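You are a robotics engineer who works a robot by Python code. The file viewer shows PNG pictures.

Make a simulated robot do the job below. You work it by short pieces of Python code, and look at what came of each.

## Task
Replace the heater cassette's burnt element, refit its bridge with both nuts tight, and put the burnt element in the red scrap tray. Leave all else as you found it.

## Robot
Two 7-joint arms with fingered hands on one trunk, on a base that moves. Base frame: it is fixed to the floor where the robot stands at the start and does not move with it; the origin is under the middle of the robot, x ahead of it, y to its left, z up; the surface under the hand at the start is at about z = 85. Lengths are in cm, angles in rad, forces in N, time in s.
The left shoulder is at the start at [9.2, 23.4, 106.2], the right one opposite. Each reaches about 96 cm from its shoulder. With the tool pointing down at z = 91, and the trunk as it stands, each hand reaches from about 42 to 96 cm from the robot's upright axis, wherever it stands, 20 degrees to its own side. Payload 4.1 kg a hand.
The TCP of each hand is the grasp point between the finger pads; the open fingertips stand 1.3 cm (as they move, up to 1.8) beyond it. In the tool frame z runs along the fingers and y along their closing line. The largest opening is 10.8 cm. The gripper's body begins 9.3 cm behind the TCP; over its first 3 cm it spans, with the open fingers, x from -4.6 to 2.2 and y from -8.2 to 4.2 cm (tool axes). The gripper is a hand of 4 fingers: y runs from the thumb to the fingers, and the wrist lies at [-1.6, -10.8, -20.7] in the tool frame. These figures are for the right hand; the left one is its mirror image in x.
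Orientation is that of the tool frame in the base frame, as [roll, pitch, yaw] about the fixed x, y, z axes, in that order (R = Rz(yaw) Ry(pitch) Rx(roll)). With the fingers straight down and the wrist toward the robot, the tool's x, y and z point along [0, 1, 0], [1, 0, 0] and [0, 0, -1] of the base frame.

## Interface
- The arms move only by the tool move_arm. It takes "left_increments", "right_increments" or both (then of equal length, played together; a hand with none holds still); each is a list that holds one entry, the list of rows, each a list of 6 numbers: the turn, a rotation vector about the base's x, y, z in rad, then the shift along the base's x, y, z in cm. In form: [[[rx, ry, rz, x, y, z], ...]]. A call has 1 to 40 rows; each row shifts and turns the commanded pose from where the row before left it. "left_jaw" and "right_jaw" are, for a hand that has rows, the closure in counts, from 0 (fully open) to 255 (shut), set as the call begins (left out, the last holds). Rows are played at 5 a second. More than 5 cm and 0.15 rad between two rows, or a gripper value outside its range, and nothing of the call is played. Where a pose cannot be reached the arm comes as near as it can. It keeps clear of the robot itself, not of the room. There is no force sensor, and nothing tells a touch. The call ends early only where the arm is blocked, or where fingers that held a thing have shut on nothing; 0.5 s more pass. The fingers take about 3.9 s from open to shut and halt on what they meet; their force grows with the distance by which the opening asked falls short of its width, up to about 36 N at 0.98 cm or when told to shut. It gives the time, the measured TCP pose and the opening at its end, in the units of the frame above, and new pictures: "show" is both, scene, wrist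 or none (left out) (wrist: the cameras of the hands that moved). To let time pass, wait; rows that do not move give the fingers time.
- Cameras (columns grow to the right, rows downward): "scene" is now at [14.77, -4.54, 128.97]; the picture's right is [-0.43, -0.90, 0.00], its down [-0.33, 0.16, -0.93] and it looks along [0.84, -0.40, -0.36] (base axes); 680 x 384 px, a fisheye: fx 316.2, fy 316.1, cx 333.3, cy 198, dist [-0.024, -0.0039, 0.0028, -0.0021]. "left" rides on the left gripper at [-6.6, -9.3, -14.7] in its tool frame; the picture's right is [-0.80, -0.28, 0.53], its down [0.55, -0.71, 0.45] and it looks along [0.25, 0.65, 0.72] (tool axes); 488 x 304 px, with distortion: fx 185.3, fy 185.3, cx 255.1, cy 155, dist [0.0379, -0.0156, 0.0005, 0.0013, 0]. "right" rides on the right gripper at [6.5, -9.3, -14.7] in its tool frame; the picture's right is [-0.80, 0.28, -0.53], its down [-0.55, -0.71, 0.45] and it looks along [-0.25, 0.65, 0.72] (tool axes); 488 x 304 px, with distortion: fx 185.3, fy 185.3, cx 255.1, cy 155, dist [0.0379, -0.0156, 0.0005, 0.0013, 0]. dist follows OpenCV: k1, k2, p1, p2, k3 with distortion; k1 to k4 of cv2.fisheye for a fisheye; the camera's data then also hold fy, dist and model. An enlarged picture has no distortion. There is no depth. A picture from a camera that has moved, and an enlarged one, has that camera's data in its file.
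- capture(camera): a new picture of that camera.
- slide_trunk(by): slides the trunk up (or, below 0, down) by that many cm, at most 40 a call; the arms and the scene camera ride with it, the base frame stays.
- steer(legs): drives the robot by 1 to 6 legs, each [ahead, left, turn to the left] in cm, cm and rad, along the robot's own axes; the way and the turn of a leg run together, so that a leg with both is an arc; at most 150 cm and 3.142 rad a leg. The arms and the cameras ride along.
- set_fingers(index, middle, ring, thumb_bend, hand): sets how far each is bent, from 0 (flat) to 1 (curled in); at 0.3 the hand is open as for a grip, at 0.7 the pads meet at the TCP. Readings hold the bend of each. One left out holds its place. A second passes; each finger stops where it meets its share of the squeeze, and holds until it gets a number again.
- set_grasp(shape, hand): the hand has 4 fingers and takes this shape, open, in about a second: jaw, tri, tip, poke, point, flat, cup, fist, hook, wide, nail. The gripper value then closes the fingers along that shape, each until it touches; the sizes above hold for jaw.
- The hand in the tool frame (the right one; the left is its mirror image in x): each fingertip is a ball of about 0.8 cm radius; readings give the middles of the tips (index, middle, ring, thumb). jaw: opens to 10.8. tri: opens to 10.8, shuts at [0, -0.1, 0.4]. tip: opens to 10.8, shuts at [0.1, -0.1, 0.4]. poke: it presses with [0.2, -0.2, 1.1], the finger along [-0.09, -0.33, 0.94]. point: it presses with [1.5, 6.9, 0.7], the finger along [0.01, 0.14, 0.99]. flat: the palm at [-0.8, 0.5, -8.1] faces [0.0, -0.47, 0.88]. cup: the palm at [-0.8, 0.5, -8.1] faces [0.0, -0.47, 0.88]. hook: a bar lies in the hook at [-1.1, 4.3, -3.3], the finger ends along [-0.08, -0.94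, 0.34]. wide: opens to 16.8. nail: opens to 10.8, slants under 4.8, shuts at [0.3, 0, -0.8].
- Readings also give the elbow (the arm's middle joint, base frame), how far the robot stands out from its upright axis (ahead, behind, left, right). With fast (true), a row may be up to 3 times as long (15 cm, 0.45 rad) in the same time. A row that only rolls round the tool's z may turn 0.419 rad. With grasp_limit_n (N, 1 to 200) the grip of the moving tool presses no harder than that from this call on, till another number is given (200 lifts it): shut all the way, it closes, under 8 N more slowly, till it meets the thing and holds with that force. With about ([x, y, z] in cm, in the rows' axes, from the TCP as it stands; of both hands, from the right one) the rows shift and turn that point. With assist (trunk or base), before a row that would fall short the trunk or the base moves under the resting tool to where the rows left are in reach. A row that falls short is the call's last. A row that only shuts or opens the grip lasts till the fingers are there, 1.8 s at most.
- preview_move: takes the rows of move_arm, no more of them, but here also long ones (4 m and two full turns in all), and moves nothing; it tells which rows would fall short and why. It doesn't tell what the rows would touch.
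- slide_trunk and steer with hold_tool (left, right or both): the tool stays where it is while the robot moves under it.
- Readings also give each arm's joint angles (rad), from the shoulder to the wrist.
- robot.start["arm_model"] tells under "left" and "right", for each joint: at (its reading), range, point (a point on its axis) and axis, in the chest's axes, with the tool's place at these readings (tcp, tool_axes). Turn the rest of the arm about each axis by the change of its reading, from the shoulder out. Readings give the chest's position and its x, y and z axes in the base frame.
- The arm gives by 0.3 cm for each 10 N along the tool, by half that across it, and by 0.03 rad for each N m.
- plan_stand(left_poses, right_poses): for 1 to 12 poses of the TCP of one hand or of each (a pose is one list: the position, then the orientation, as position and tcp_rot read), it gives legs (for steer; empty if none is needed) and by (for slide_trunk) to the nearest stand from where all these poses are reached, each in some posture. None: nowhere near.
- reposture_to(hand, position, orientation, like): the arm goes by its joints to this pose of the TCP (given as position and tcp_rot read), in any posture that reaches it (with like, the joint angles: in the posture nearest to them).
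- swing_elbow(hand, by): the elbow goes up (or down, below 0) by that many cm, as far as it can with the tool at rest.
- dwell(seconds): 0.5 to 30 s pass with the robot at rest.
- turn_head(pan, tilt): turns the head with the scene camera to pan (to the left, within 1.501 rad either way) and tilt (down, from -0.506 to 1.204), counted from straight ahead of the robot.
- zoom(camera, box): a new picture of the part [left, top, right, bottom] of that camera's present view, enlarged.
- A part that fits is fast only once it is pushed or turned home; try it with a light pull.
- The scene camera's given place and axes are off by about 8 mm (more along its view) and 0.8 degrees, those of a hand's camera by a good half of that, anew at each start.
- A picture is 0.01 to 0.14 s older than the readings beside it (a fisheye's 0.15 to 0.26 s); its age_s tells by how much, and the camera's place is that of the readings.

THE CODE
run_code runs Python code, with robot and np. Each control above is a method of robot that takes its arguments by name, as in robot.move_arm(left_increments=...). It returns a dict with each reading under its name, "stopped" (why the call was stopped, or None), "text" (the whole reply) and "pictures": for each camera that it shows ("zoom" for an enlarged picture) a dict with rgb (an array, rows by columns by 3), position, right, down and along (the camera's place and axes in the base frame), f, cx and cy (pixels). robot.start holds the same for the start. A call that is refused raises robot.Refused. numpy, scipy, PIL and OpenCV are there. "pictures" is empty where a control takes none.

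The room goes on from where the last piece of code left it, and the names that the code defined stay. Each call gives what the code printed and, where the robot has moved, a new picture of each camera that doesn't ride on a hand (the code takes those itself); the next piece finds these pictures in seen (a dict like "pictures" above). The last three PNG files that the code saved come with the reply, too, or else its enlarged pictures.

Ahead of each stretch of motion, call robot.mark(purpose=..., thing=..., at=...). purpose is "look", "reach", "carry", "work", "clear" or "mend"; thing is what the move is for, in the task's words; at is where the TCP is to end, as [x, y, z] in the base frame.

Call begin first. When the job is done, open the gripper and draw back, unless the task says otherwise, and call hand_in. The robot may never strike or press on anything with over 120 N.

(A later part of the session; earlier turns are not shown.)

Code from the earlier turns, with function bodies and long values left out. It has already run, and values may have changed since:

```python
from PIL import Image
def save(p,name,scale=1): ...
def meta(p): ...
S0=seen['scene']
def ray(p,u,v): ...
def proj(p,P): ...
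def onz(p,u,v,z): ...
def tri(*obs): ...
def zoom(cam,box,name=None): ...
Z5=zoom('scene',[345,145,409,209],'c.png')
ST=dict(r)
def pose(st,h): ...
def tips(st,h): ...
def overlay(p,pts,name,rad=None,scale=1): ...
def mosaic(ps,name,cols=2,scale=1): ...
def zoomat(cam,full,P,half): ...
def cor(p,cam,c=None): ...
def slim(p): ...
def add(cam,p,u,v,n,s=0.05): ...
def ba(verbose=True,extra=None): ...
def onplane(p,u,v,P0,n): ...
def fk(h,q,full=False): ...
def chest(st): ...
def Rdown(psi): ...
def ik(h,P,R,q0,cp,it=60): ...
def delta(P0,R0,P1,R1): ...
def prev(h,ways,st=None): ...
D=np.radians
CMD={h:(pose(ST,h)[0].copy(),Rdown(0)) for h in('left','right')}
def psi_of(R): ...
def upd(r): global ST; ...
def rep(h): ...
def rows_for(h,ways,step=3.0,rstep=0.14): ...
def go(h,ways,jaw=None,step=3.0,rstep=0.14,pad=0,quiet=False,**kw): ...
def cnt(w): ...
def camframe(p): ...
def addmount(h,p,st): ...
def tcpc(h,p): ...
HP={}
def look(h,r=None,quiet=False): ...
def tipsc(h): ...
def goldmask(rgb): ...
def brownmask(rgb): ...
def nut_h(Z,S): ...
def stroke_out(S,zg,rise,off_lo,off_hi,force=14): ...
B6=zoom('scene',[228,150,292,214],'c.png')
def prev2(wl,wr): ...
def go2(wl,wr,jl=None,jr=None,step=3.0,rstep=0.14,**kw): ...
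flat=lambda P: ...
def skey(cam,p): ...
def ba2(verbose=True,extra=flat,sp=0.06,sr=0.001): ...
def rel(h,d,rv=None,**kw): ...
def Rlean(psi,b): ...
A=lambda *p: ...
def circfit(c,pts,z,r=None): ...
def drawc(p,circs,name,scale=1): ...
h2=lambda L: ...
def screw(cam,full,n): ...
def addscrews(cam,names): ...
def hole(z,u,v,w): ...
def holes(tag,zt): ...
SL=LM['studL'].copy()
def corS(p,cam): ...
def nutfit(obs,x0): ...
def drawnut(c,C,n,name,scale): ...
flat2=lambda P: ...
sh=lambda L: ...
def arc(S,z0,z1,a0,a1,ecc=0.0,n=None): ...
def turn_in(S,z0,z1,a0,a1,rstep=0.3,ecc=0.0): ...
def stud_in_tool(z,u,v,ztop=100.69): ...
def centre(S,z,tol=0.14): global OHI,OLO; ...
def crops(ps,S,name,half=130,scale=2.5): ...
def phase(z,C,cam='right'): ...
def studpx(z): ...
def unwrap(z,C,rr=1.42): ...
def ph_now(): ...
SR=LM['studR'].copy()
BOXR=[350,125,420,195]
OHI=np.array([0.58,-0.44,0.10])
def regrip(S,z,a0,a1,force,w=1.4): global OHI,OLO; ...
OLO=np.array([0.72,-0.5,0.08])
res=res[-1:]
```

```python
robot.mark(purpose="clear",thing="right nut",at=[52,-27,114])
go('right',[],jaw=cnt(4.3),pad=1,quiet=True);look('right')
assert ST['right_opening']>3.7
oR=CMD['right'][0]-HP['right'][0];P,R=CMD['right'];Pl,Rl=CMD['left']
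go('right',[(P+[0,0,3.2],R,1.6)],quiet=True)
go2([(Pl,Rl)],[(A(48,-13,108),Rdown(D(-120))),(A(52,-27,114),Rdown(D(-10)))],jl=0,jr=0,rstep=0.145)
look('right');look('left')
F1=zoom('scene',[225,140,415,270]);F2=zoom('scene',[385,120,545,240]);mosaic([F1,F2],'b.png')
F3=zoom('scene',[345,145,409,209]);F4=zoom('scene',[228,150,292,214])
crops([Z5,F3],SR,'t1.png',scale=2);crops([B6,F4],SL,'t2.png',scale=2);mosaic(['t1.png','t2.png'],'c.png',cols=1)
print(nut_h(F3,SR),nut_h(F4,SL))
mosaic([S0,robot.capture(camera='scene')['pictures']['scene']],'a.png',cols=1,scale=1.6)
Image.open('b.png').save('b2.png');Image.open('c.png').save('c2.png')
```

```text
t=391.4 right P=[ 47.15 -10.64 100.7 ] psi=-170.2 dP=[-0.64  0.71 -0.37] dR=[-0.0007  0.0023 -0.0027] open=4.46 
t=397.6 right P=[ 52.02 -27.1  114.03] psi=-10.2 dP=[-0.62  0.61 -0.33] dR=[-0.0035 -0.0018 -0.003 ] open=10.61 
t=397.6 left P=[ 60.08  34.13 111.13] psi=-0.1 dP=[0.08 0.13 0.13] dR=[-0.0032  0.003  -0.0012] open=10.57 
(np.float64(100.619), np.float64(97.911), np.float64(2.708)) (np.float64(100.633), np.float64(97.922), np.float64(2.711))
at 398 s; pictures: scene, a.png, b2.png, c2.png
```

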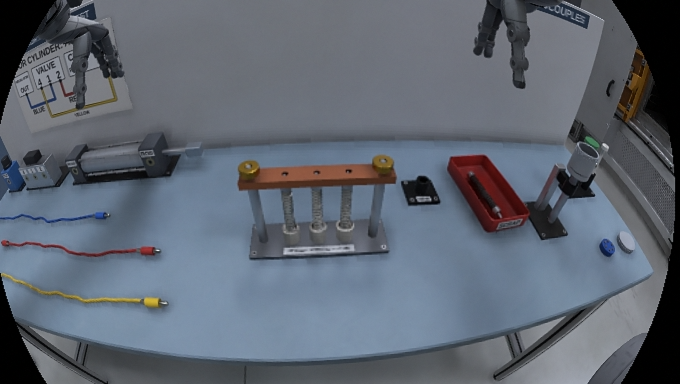

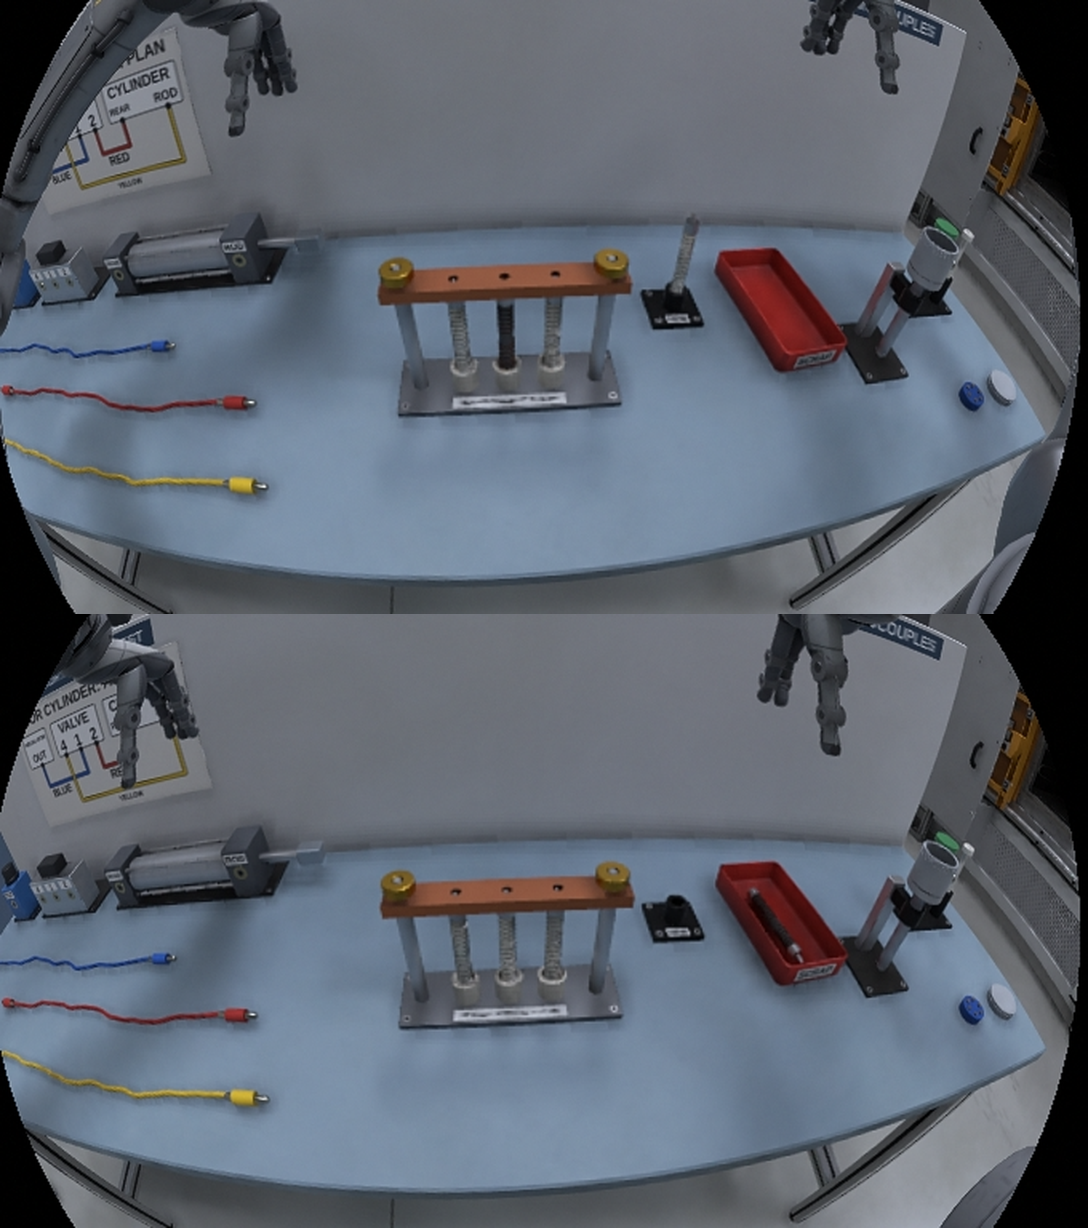

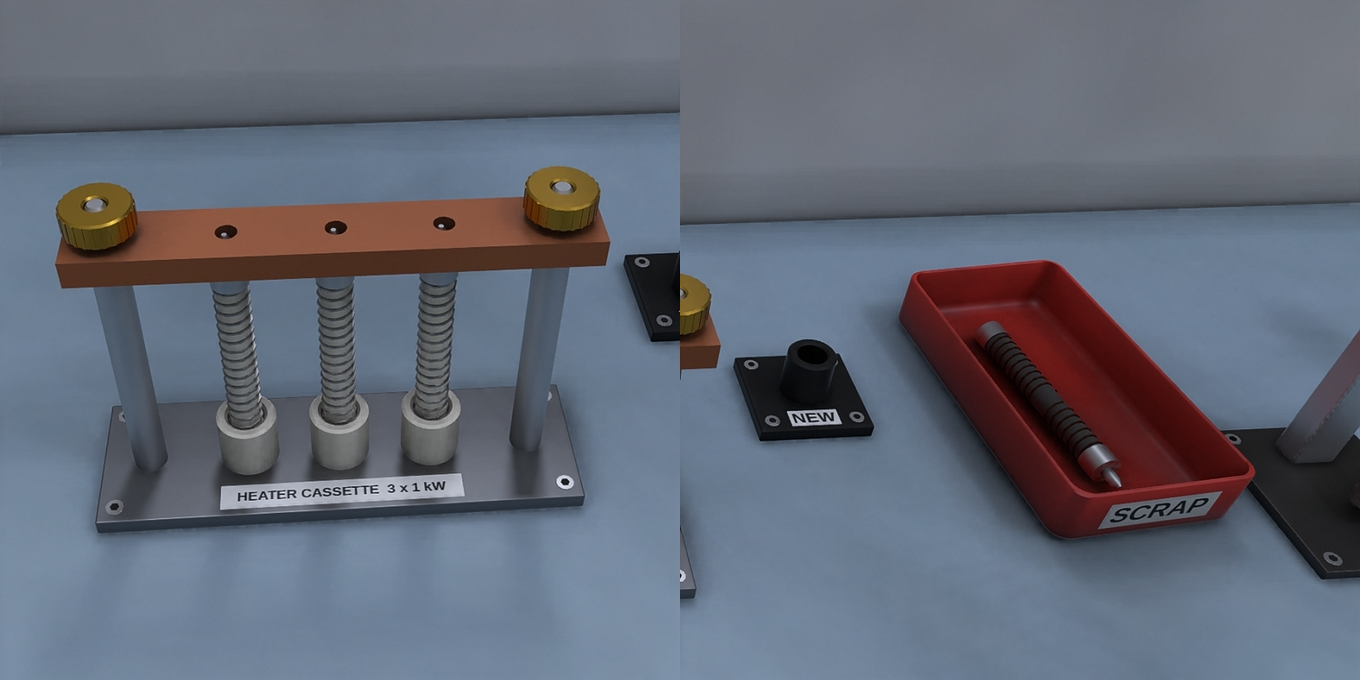

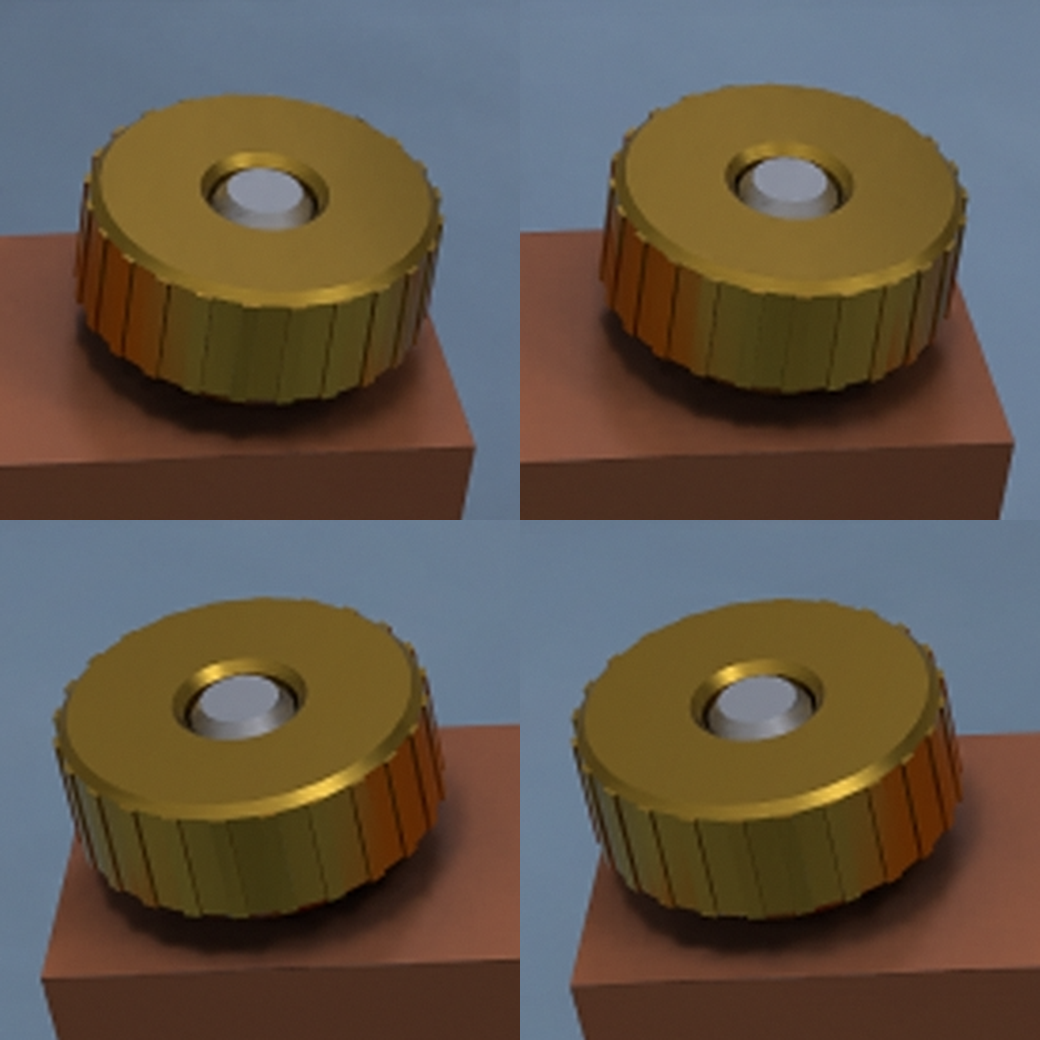

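Request:
hand_in()

```text
Handed in.
```

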